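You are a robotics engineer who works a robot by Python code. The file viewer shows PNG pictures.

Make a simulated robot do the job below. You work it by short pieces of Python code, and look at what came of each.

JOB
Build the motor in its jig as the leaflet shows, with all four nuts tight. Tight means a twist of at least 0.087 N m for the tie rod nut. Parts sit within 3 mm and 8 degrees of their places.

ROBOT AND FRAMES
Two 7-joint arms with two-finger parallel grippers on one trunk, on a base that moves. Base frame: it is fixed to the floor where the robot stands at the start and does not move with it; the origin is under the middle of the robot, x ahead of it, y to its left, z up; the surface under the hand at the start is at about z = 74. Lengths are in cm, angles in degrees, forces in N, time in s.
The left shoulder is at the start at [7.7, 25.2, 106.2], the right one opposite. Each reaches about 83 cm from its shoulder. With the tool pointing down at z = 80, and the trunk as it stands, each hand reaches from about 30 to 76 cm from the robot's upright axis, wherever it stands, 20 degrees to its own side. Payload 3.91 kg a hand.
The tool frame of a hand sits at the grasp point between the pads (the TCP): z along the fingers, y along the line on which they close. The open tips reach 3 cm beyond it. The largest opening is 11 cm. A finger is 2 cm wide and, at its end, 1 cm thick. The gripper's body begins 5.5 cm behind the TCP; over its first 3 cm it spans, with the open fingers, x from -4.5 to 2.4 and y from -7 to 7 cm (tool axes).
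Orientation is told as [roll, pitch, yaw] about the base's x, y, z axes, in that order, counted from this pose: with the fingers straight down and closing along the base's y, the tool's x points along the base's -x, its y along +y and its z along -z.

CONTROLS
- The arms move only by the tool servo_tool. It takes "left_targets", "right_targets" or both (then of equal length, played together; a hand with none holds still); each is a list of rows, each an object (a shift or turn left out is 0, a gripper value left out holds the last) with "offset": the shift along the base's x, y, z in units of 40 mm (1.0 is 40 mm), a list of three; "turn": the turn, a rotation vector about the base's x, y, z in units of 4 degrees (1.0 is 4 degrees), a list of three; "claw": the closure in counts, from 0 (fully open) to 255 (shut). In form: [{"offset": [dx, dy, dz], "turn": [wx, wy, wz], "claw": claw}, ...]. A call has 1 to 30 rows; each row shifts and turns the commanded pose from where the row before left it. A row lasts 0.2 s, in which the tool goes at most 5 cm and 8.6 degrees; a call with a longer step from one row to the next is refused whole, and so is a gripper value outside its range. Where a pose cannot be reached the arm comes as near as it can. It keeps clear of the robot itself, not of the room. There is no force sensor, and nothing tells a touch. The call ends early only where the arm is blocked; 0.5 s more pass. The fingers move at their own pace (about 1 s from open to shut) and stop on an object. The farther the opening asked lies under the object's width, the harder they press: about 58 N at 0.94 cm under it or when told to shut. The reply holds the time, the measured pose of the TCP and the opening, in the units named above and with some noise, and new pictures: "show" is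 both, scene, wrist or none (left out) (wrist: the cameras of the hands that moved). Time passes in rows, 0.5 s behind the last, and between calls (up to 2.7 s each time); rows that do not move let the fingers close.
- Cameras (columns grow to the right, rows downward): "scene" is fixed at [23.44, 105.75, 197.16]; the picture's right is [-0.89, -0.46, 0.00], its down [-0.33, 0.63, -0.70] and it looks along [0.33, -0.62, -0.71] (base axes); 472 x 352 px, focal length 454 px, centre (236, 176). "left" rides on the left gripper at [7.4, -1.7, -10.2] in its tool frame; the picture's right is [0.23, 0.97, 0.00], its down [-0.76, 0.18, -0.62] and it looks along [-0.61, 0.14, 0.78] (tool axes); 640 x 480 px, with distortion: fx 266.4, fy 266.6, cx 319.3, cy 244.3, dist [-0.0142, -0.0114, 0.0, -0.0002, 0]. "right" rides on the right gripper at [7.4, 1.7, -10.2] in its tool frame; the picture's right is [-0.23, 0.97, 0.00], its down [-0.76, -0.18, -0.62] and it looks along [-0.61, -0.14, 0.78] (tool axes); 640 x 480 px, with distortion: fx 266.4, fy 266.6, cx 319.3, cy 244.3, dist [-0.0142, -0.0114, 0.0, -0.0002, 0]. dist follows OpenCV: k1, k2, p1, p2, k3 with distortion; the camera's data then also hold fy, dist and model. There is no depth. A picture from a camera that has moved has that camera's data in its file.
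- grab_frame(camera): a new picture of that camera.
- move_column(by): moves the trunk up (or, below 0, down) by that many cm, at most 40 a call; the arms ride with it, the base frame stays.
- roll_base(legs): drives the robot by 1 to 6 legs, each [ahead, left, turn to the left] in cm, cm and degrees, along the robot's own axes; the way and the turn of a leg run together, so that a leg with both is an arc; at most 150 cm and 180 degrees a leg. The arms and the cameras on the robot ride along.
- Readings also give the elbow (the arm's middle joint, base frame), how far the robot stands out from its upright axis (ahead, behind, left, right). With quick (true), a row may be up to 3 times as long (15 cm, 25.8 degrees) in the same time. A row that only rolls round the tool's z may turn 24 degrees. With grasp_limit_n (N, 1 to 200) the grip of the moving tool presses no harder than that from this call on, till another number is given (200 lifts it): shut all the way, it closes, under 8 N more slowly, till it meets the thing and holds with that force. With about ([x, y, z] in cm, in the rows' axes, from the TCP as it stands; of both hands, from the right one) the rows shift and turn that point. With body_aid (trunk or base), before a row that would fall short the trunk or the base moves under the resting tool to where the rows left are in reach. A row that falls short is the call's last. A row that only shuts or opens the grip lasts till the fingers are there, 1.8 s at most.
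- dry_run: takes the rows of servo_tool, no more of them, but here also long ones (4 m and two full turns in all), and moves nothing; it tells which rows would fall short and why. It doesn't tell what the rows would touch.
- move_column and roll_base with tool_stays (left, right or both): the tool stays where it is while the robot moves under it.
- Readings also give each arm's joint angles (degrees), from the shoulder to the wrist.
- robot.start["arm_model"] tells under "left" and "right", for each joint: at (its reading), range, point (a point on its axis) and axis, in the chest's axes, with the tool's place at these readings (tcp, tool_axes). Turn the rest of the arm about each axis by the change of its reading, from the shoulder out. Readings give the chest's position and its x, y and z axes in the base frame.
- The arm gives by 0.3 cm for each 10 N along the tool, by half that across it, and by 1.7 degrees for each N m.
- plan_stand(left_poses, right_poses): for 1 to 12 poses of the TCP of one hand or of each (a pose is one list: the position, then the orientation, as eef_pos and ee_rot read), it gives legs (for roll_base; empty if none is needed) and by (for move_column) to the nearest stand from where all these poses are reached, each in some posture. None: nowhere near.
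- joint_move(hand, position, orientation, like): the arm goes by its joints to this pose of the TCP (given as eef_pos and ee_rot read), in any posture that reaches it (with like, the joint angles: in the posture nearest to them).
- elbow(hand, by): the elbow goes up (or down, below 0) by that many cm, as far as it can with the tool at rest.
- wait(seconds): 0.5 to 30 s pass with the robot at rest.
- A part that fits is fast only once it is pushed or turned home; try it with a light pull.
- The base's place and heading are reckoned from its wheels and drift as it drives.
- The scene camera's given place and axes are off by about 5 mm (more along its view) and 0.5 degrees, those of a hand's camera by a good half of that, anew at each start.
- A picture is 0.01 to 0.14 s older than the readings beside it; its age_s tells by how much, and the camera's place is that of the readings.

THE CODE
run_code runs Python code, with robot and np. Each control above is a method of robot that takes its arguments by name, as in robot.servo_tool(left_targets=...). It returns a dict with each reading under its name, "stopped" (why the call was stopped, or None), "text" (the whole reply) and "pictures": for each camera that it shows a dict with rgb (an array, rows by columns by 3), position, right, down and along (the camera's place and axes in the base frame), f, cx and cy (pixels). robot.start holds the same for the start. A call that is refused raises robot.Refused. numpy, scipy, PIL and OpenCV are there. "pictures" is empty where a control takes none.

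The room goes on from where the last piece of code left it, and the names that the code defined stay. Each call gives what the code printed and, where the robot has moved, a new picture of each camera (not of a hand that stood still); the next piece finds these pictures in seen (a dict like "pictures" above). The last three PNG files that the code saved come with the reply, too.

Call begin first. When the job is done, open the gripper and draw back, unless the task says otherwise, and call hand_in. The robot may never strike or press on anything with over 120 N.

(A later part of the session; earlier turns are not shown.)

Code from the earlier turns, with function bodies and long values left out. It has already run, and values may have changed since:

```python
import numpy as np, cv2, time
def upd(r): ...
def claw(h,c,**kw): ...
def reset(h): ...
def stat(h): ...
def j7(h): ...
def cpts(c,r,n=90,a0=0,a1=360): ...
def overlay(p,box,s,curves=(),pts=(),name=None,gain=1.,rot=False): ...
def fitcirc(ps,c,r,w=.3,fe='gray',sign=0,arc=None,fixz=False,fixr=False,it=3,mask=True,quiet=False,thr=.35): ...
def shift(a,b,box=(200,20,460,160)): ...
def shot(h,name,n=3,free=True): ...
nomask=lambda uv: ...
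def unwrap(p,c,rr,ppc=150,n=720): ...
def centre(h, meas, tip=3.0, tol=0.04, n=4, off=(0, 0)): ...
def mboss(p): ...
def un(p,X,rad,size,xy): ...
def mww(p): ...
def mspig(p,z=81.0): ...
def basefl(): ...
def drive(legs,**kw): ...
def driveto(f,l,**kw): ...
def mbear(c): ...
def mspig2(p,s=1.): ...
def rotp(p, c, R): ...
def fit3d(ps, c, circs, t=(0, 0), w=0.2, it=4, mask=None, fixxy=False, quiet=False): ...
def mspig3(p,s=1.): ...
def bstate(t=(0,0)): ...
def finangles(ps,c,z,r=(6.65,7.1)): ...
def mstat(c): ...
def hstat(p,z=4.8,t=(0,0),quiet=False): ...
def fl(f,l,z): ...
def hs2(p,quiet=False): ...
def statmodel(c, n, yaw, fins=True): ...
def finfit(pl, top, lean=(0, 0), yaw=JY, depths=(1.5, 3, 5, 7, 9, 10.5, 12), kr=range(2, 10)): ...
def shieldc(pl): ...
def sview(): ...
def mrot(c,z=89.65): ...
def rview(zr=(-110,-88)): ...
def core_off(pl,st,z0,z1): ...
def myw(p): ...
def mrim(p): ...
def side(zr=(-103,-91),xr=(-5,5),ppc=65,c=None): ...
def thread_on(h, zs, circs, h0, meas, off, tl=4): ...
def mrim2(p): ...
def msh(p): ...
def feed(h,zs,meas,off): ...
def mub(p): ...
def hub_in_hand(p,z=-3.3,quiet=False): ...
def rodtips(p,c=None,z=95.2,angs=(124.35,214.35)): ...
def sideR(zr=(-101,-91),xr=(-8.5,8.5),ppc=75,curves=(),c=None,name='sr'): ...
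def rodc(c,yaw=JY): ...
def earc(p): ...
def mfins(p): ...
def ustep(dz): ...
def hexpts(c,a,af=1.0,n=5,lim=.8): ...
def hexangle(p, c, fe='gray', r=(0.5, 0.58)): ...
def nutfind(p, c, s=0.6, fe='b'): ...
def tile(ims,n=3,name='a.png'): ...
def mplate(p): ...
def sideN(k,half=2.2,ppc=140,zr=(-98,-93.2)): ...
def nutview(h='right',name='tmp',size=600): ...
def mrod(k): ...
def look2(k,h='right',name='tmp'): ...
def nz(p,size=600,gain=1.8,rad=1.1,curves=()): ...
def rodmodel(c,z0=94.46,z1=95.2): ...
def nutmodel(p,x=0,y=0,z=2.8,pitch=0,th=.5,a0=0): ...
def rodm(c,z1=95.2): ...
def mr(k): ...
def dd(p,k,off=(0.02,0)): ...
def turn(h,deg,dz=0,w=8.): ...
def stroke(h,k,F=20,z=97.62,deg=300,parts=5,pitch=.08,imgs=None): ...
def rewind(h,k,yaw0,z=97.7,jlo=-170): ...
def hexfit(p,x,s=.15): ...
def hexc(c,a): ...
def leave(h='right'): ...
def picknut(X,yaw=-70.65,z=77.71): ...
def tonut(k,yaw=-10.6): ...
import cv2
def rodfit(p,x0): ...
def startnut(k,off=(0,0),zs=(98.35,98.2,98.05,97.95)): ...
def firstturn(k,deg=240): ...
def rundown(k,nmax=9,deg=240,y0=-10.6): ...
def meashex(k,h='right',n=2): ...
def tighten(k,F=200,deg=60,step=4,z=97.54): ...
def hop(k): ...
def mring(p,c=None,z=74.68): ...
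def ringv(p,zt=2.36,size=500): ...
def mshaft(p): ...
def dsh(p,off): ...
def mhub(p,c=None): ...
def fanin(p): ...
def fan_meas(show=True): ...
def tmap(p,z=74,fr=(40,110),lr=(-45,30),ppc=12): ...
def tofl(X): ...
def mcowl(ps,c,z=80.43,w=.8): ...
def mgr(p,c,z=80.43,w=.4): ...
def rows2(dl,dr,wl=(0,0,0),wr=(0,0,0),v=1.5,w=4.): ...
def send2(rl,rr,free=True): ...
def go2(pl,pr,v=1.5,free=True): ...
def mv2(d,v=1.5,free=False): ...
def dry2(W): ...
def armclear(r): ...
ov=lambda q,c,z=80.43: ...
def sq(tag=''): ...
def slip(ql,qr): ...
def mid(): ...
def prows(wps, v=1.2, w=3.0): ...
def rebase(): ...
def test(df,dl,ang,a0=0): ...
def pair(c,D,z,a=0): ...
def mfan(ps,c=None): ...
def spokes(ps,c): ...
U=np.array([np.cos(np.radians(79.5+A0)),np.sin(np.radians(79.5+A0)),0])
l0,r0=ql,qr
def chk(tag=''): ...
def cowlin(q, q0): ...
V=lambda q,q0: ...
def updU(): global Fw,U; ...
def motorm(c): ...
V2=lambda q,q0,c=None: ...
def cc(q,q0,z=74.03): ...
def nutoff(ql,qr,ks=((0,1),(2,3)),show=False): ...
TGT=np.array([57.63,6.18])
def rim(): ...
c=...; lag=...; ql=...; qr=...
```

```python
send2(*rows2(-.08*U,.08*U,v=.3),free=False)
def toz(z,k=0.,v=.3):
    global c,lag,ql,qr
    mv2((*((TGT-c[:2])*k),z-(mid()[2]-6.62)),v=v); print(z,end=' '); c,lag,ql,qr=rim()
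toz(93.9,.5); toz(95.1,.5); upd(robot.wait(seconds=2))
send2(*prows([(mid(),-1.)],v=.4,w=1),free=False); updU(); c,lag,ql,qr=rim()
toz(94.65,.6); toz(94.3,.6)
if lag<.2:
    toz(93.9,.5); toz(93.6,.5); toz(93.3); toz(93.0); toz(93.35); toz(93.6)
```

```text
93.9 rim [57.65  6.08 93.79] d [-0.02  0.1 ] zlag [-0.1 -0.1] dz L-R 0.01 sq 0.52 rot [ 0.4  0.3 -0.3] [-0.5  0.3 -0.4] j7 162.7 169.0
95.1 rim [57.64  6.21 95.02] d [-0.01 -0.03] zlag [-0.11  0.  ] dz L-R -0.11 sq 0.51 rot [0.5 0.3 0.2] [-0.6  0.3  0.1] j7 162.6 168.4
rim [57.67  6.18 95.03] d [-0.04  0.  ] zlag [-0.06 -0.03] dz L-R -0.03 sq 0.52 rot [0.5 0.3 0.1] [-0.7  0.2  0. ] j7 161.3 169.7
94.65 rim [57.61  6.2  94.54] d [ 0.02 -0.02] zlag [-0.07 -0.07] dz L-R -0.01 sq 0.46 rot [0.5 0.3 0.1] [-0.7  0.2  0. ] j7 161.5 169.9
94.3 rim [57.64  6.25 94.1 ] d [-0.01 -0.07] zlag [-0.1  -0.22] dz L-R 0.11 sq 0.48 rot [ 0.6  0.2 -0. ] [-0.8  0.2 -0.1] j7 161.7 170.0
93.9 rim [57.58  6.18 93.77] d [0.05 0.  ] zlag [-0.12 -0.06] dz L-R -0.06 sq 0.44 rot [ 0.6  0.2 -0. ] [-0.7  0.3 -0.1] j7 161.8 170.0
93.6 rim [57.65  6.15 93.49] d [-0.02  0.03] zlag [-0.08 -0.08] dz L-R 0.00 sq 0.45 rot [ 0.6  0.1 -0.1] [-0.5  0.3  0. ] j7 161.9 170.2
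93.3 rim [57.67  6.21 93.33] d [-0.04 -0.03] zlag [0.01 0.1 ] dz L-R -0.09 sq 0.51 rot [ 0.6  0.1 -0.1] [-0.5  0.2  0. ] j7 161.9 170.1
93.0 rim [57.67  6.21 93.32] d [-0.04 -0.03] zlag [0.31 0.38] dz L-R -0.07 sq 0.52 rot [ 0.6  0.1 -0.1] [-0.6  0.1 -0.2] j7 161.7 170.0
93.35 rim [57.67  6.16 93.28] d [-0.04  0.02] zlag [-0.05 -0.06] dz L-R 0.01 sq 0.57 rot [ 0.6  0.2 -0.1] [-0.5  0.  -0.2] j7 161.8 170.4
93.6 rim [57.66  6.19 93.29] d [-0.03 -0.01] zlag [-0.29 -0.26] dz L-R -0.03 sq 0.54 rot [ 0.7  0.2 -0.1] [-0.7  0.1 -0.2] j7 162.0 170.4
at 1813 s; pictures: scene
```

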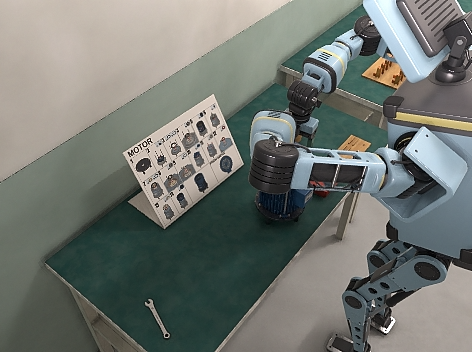

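```python
toz(93.25)
send2(*rows2(.6*U,-.6*U,v=.15),free=False); ql,qr=sq('released')
send2(*rows2(1.0*U,-1.0*U,v=.3),free=False); ql,qr=sq('open')
reset('left'); reset('right')
r=mv2((0,0,9),v=1,free=True); print(j7('left'),j7('right'))
pl=shot('left','e0l'); pr=shot('right','e0r')
ctop=fitcirc([pl,pr],(*TGT,99.87),6.61,.25,'b',1,mask=nomask,quiet=True); print('grille',ctop)
ctop2=fitcirc([pl,pr],(*TGT,99.87),8.2,.3,'b',-1,mask=nomask,quiet=True); print('edge',ctop2)
print('spokes',spokes([pl,pr],ctop[:3]))
ov2=lambda q:overlay(q,(130,60,520,310),2.35,curves=[cpts((*TGT,99.87),8.2,120),cpts((*TGT,93.47),8.2,120)],rot=True,gain=1.3)
tile([ov2(pl),ov2(pr)],2,'a.png')
```

```text
93.25 rim [57.67  6.2  93.27] d [-0.04 -0.02] zlag [0.04 0.1 ] dz L-R -0.06 sq 0.54 rot [ 0.8  0.4 -0.1] [-0.6  0.2 -0.2] j7 161.9 170.2
released Dcmd 8.14 Dact 8.19 eL(f,l,z) [0.15 0.05 0.04] eR [-0.04 -0.06  0.06] gaps 7.99 7.98 rot [ 0.1 -0.  -0. ] [-0.   0.2  0.3]
open Dcmd 9.14 Dact 9.09 eL(f,l,z) [0.24 0.04 0.06] eR [-0.1   0.14  0.02] gaps 7.98 7.98 rot [0.1 0.1 0.1] [-0.   0.2  0.4]
156.8 167.8
grille [57.62  6.25 99.83  6.59]
edge [57.61  6.23 99.78  8.21]
spokes -9.899999999999999
at 1818 s; pictures: scene, right, left, a.png
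```

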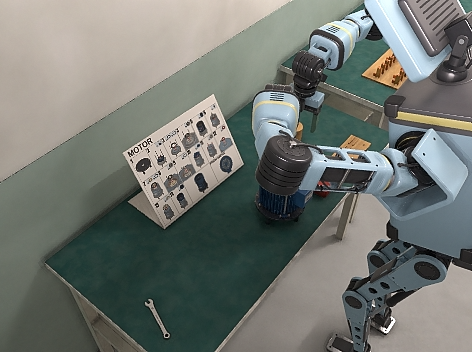

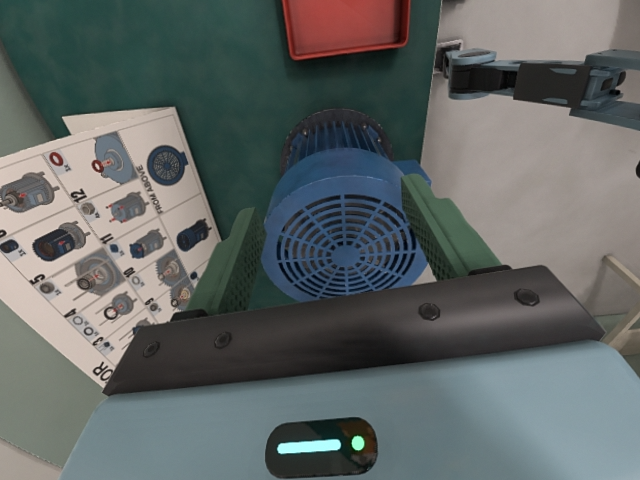

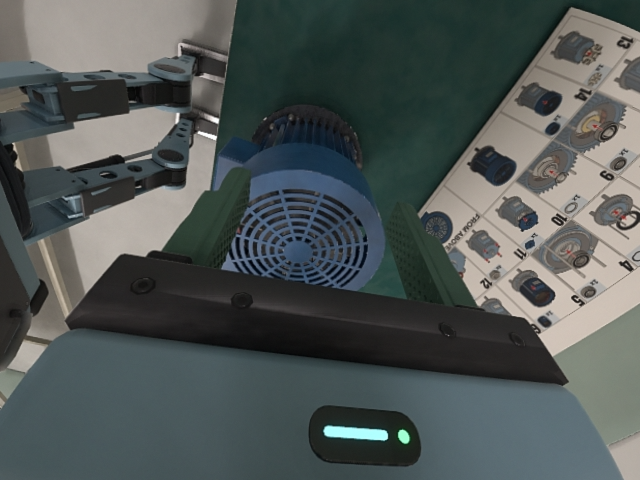

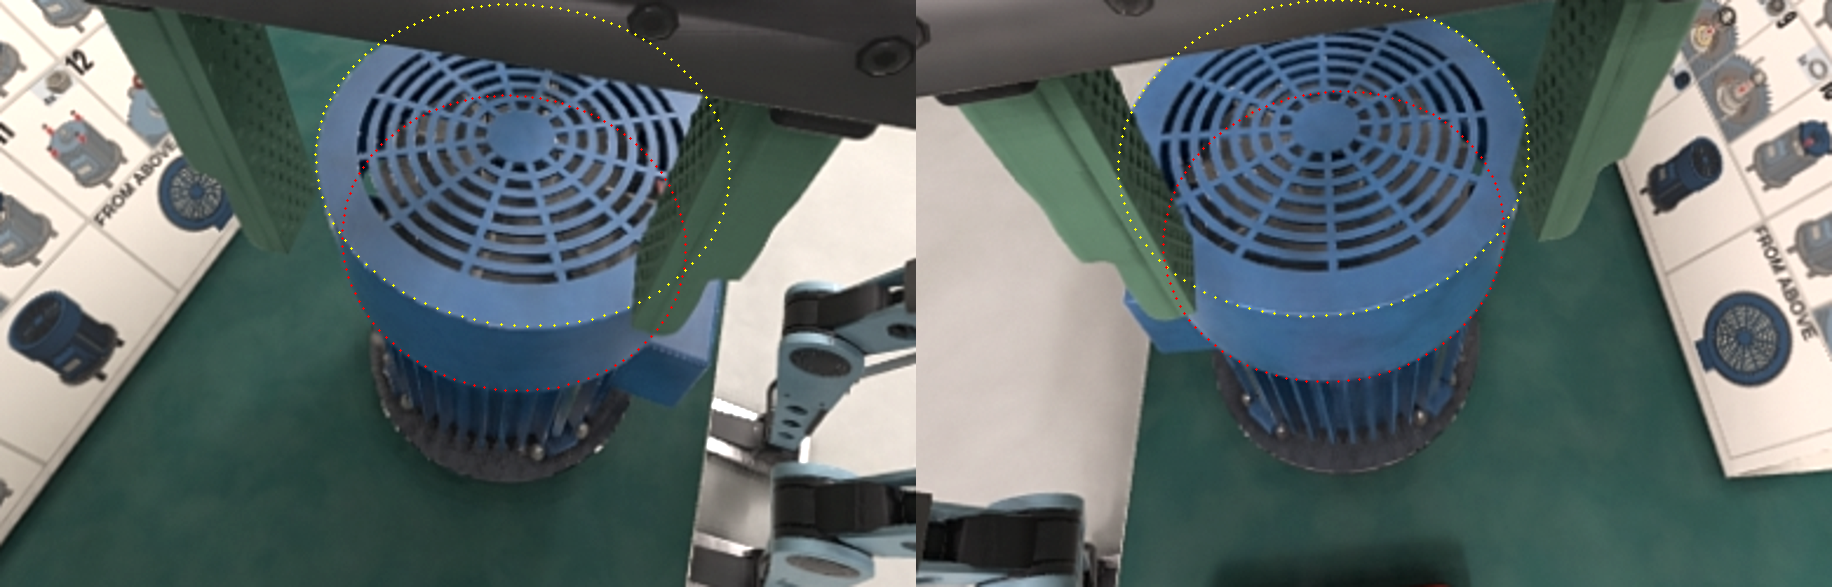

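```python
CT=(ctop[:2]+ctop2[:2])/2
A1=np.degrees(np.arctan2(U[1],U[0]))-79.5
r=go2(*pair(CT,9.0,100.0,A1),v=.8)
for D in (8.45,8.2,8.05,7.92):
    go2(*pair(CT,D,100.0,A1),v=.2,free=False); ql,qr=sq()
a0,b0=ql,qr
for dz in (.18,.12):
    mv2((0,0,dz),v=.2); ql,qr=sq('pull')
    print('   hands rose',round(ql['tcp'][2]-a0['tcp'][2],2),round(qr['tcp'][2]-b0['tcp'][2],2),'jig shift px',np.round(shift(a0,ql,(270,110,400,165)),2),np.round(shift(b0,qr,(270,110,400,165)),2))
mv2((0,0,-.3),v=.2); ql,qr=sq('back')
```

```text
Dcmd 8.45 Dact 8.50 eL(f,l,z) [ 0.01  0.12 -0.02] eR [-0.11  0.01 -0.  ] gaps 7.98 7.98 rot [ 0.  -0.1 -0. ] [0. 0. 0.]
 Dcmd 8.20 Dact 8.34 eL(f,l,z) [-0.01  0.17  0.09] eR [-0.02 -0.11 -0.02] gaps 7.98 7.98 rot [ 0.  -0.1 -0. ] [0. 0. 0.]
 Dcmd 8.05 Dact 8.14 eL(f,l,z) [-0.03  0.09 -0.06] eR [-0.07 -0.09  0.01] gaps 7.98 7.98 rot [ 0.  -0.1 -0. ] [-0.1 -0.1 -0.2]
 Dcmd 7.92 Dact 8.06 eL(f,l,z) [-0.01  0.08 -0.04] eR [-0.03 -0.21 -0.01] gaps 7.98 7.97 rot [0. 0. 0.] [-0.1  0.  -0.3]
pull Dcmd 7.92 Dact 8.07 eL(f,l,z) [-0.08  0.13  0.03] eR [-0.01 -0.17 -0.04] gaps 7.98 7.98 rot [ 0.  -0.1 -0. ] [-0.1  0.1 -0.4]
   hands rose 0.25 0.15 jig shift px [-0.01 -0.17] [-0.39 -0.19]
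pull Dcmd 7.92 Dact 8.06 eL(f,l,z) [-0.08  0.11 -0.04] eR [-0.   -0.17 -0.14] gaps 7.99 7.98 rot [0. 0. 0.] [-0.2  0.1 -0.3]
   hands rose 0.3 0.17 jig shift px [ 0.33 -0.3 ] [-0.5   0.07]
back Dcmd 7.92 Dact 8.04 eL(f,l,z) [-0.06  0.07  0.1 ] eR [ 0.02 -0.17  0.1 ] gaps 8.00 7.98 rot [ 0.  -0.2  0.2] [-0.1  0.  -0.2]
at 1826 s; pictures: scene, right, left
```

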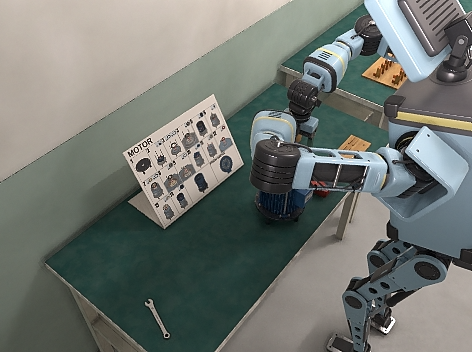

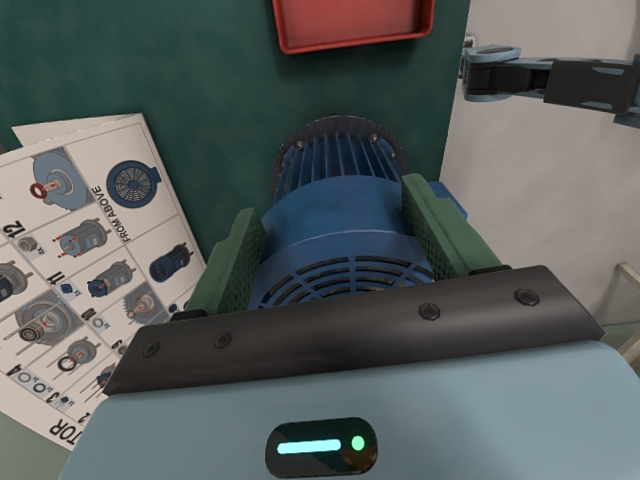

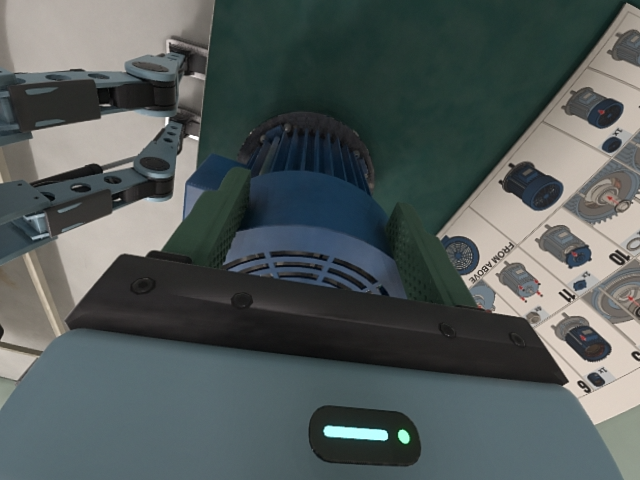

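```python
a0,b0=ql,qr
def rel(ql,qr):
    print('   hands rose',round(ql['tcp'][2]-a0['tcp'][2],2),round(qr['tcp'][2]-b0['tcp'][2],2),'cowl top-edge shift px',np.round(shift(a0,ql,(265,215,375,262)),2),np.round(shift(b0,qr,(290,220,400,266)),2))
    print('   cowl top z',[round(fitcirc([q],(*CT,99.8),8.2,.3,'b',-1,mask=nomask,quiet=True,fixr=True,fixz=True)[0],2) for q in ()] )
for dz in (.2,.15):
    mv2((0,0,dz),v=.2); ql,qr=sq('pull'); rel(ql,qr)
W_=lambda q:overlay(q,(210,150,450,300),3.8,curves=[cpts((*CT,99.81),8.2,160),cpts((*CT,93.41),8.2,160)],rot=True,gain=1.5)
tile([W_(a0),W_(b0),W_(ql),W_(qr)],2,'a.png')
```

```text
pull Dcmd 7.92 Dact 8.02 eL(f,l,z) [-0.01  0.07 -0.14] eR [-0.01 -0.12 -0.13] gaps 7.99 7.97 rot [0.1 0.1 0. ] [-0.1  0.  -0.2]
   hands rose -0.03 -0.03 cowl top-edge shift px [0.02 0.31] [0.27 0.56]
   cowl top z []
pull Dcmd 7.92 Dact 8.08 eL(f,l,z) [ 0.11  0.06 -0.09] eR [ 0.05 -0.25 -0.2 ] gaps 7.99 7.97 rot [ 0.   0.  -0.2] [-0.3  0.1 -0.3]
   hands rose 0.16 0.05 cowl top-edge shift px [-0.35 -2.76] [ 0.01 -0.33]
   cowl top z []
at 1827 s; pictures: scene, a.png
```

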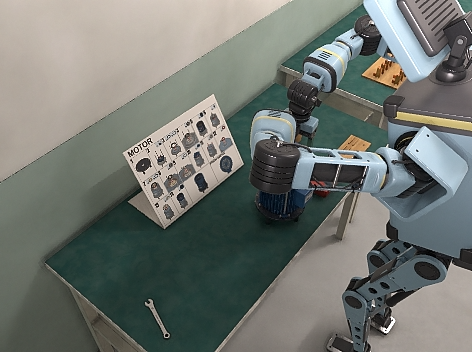

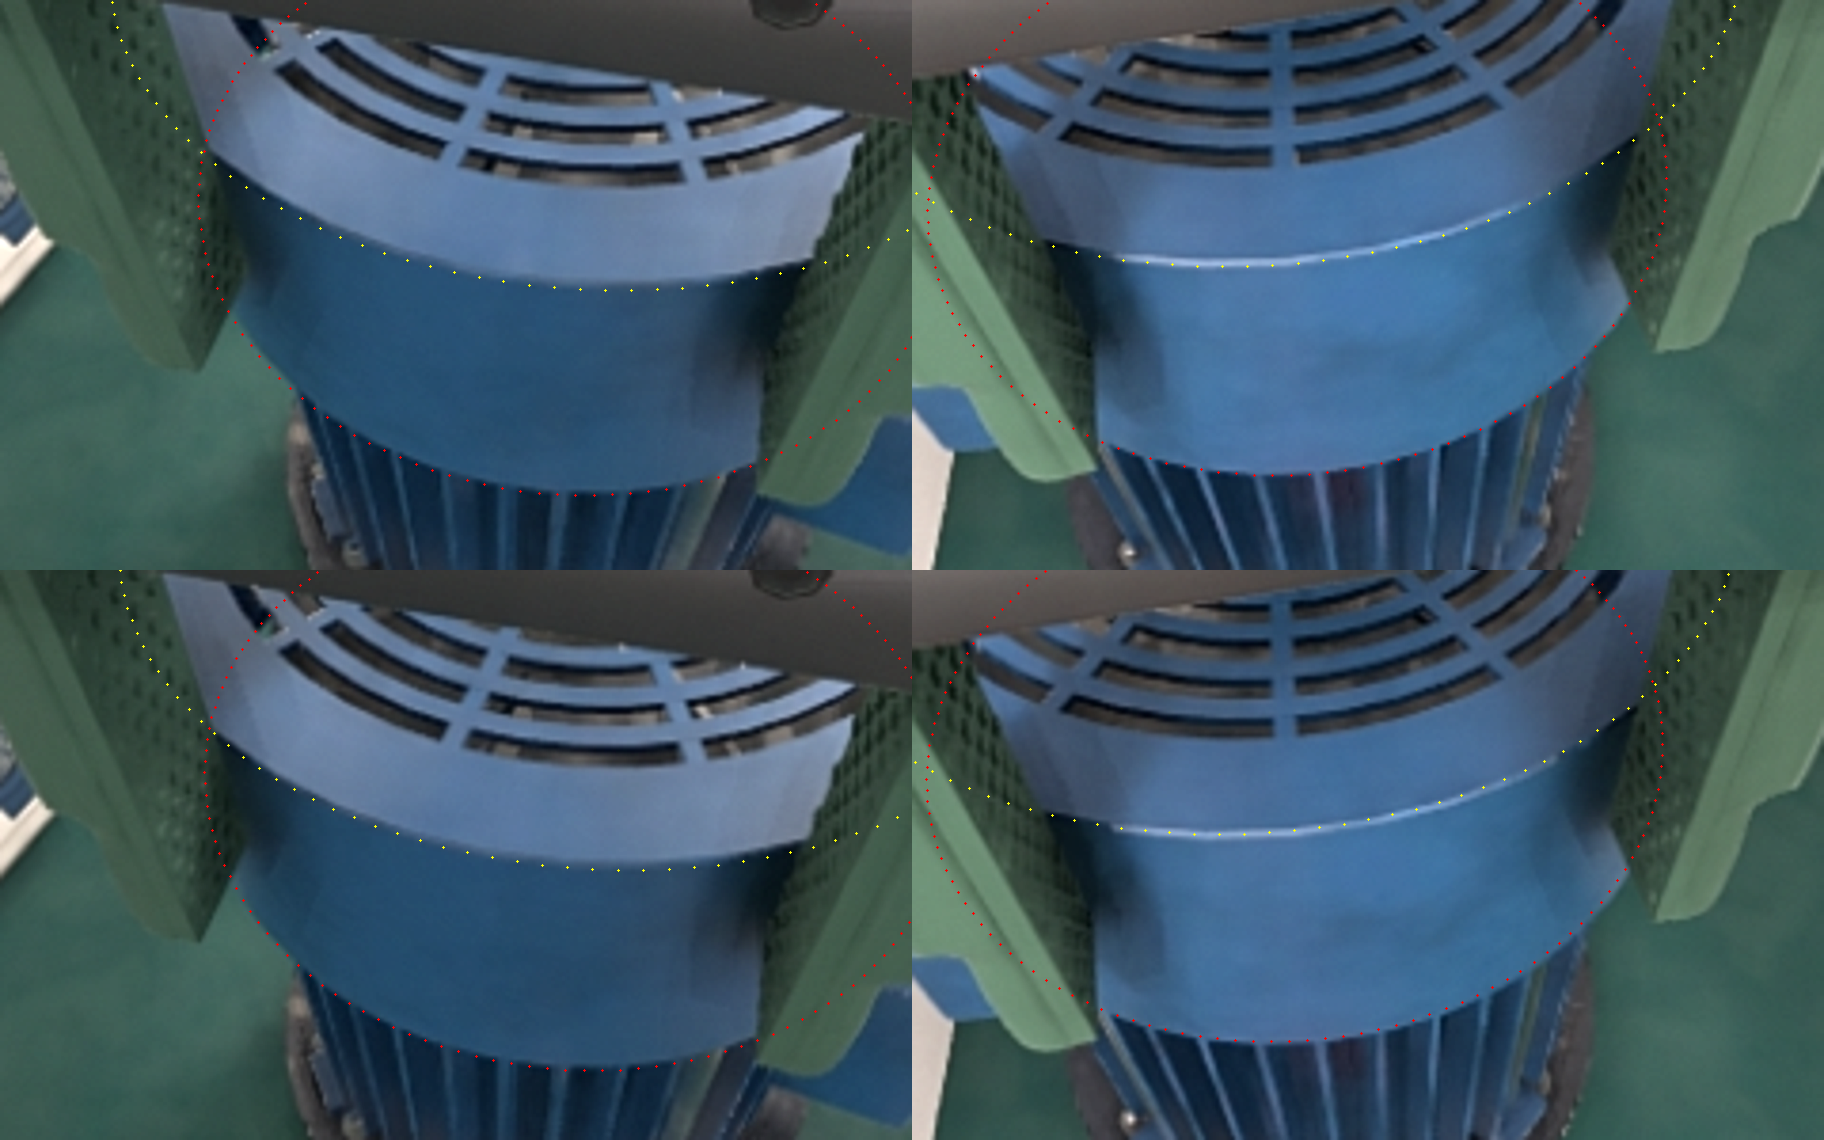

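```python
mv2((0,0,-.15),v=.2)
send2(*rows2(.4*U,-.4*U,v=.15),free=False); send2(*rows2(.9*U,-.9*U,v=.3),free=False); ql,qr=sq('open')
reset('left'); reset('right'); r=mv2((0,0,9),v=1,free=True)
pl=shot('left','e1l'); pr=shot('right','e1r')
print('grille',fitcirc([pl,pr],(*TGT,99.87),6.61,.25,'b',1,mask=nomask,quiet=True),'edge',fitcirc([pl,pr],(*TGT,99.87),8.2,.3,'b',-1,mask=nomask,quiet=True),'spokes',spokes([pl,pr],np.r_[CT,99.8]))
r=mv2((0,0,7),v=1.5,free=True)
W=[(fl(60,38,116),fl(62,-10,116))]; dry2(W)
```

```text
open Dcmd 9.22 Dact 9.30 eL(f,l,z) [ 0.12  0.14 -0.01] eR [-0.04 -0.02 -0.04] gaps 7.98 7.93 rot [-0.1 -0.1 -0.1] [0.  0.  0.1]
grille [57.7   6.2  99.88  6.59] edge [57.67  6.18 99.89  8.21] spokes -9.899999999999999
every row is in reach
at 1833 s; pictures: scene, right, left
```

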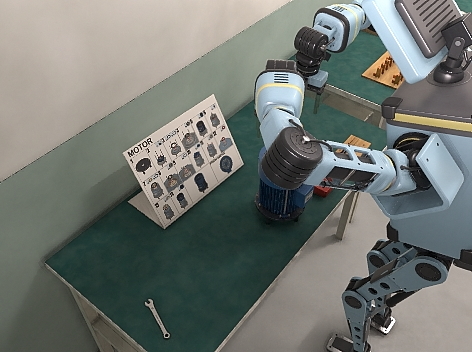

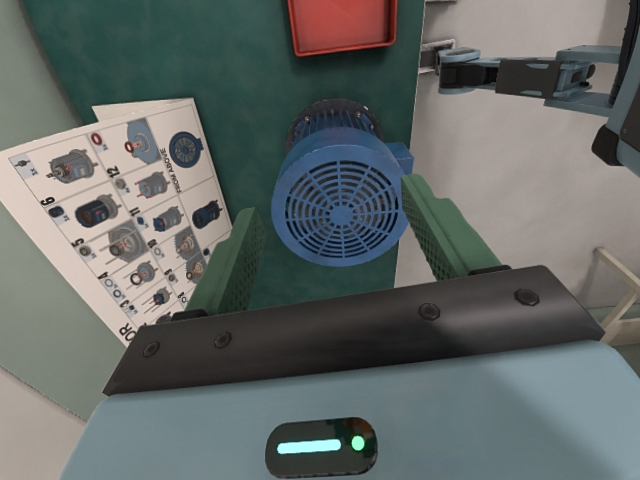

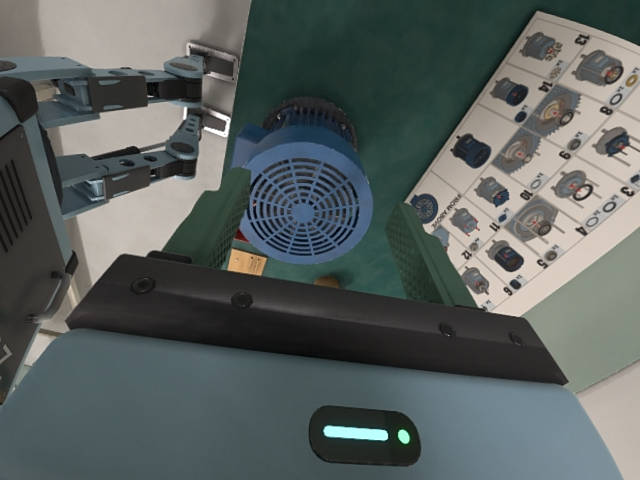

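```python
go2(*W[0],v=2); claw('left',0); claw('right',0)
r=robot.roll_base(legs=[[-20,0,0]]); upd(r); reset('left'); reset('right'); r=robot.wait(seconds=2); upd(r); stat('left'); stat('right')
s0=robot.start['pictures']['scene']['rgb']; s1=robot.grab_frame(camera='scene')['pictures']['scene']['rgb']
tile([cv2.resize(np.ascontiguousarray(s).astype(np.uint8),None,fx=2,fy=2,interpolation=cv2.INTER_CUBIC) for s in (s0,s1)],2,'a.png')
```

```text
left est [ 46.    29.43 115.85] [  0.    0.2 -92.9] err [-0.08  0.05  0.02] [0. 0. 0.] gap 10.98 j [ 144.   61. -119.  100.  -72.   92.  131.] t 1840.9
right est [ 39.41 -18.05 116.09] [-0.3  0.1 87.5] err [-0.29  0.14 -0.01] [0. 0. 0.] gap 10.97 j [127.  27. -96.  97. -71.  91. 152.] t 1840.9
at 1841 s; pictures: scene, right, left, a.png
```

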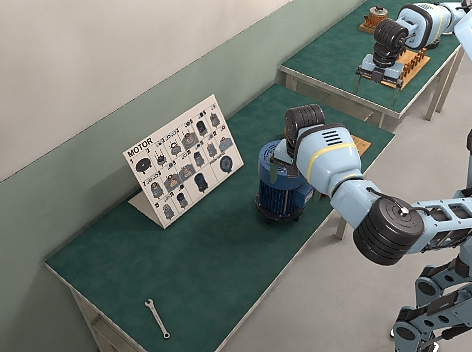

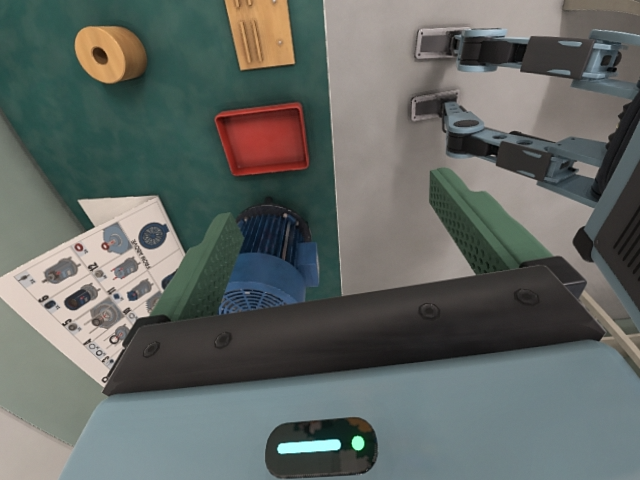

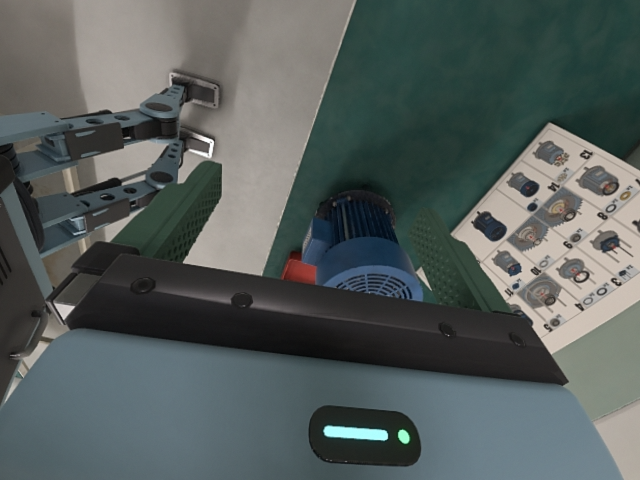

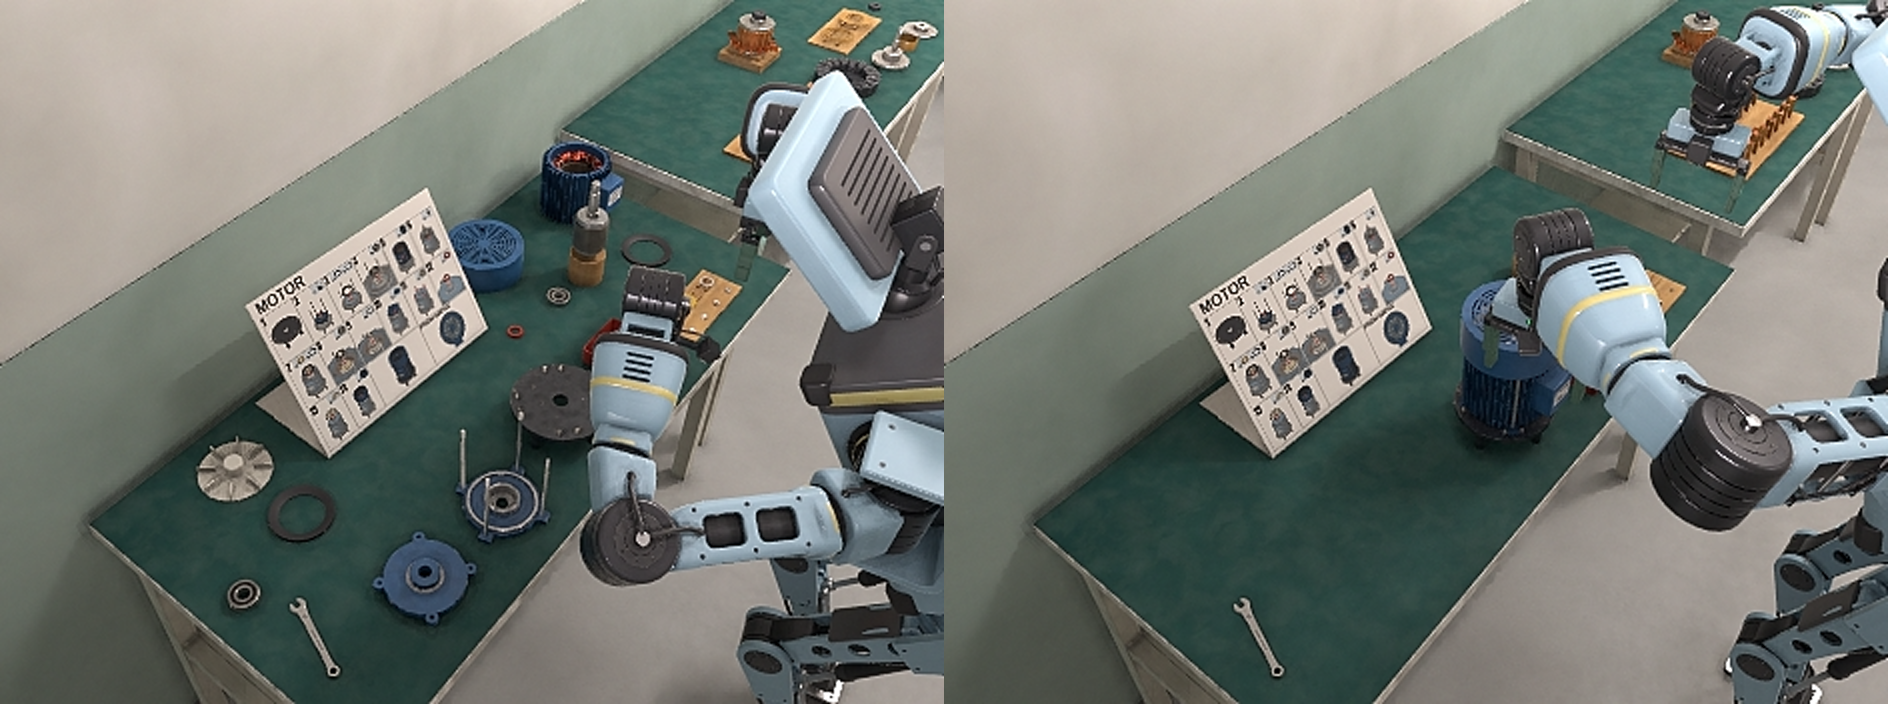

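Request:
hand_in()

```text
Handed in.
```

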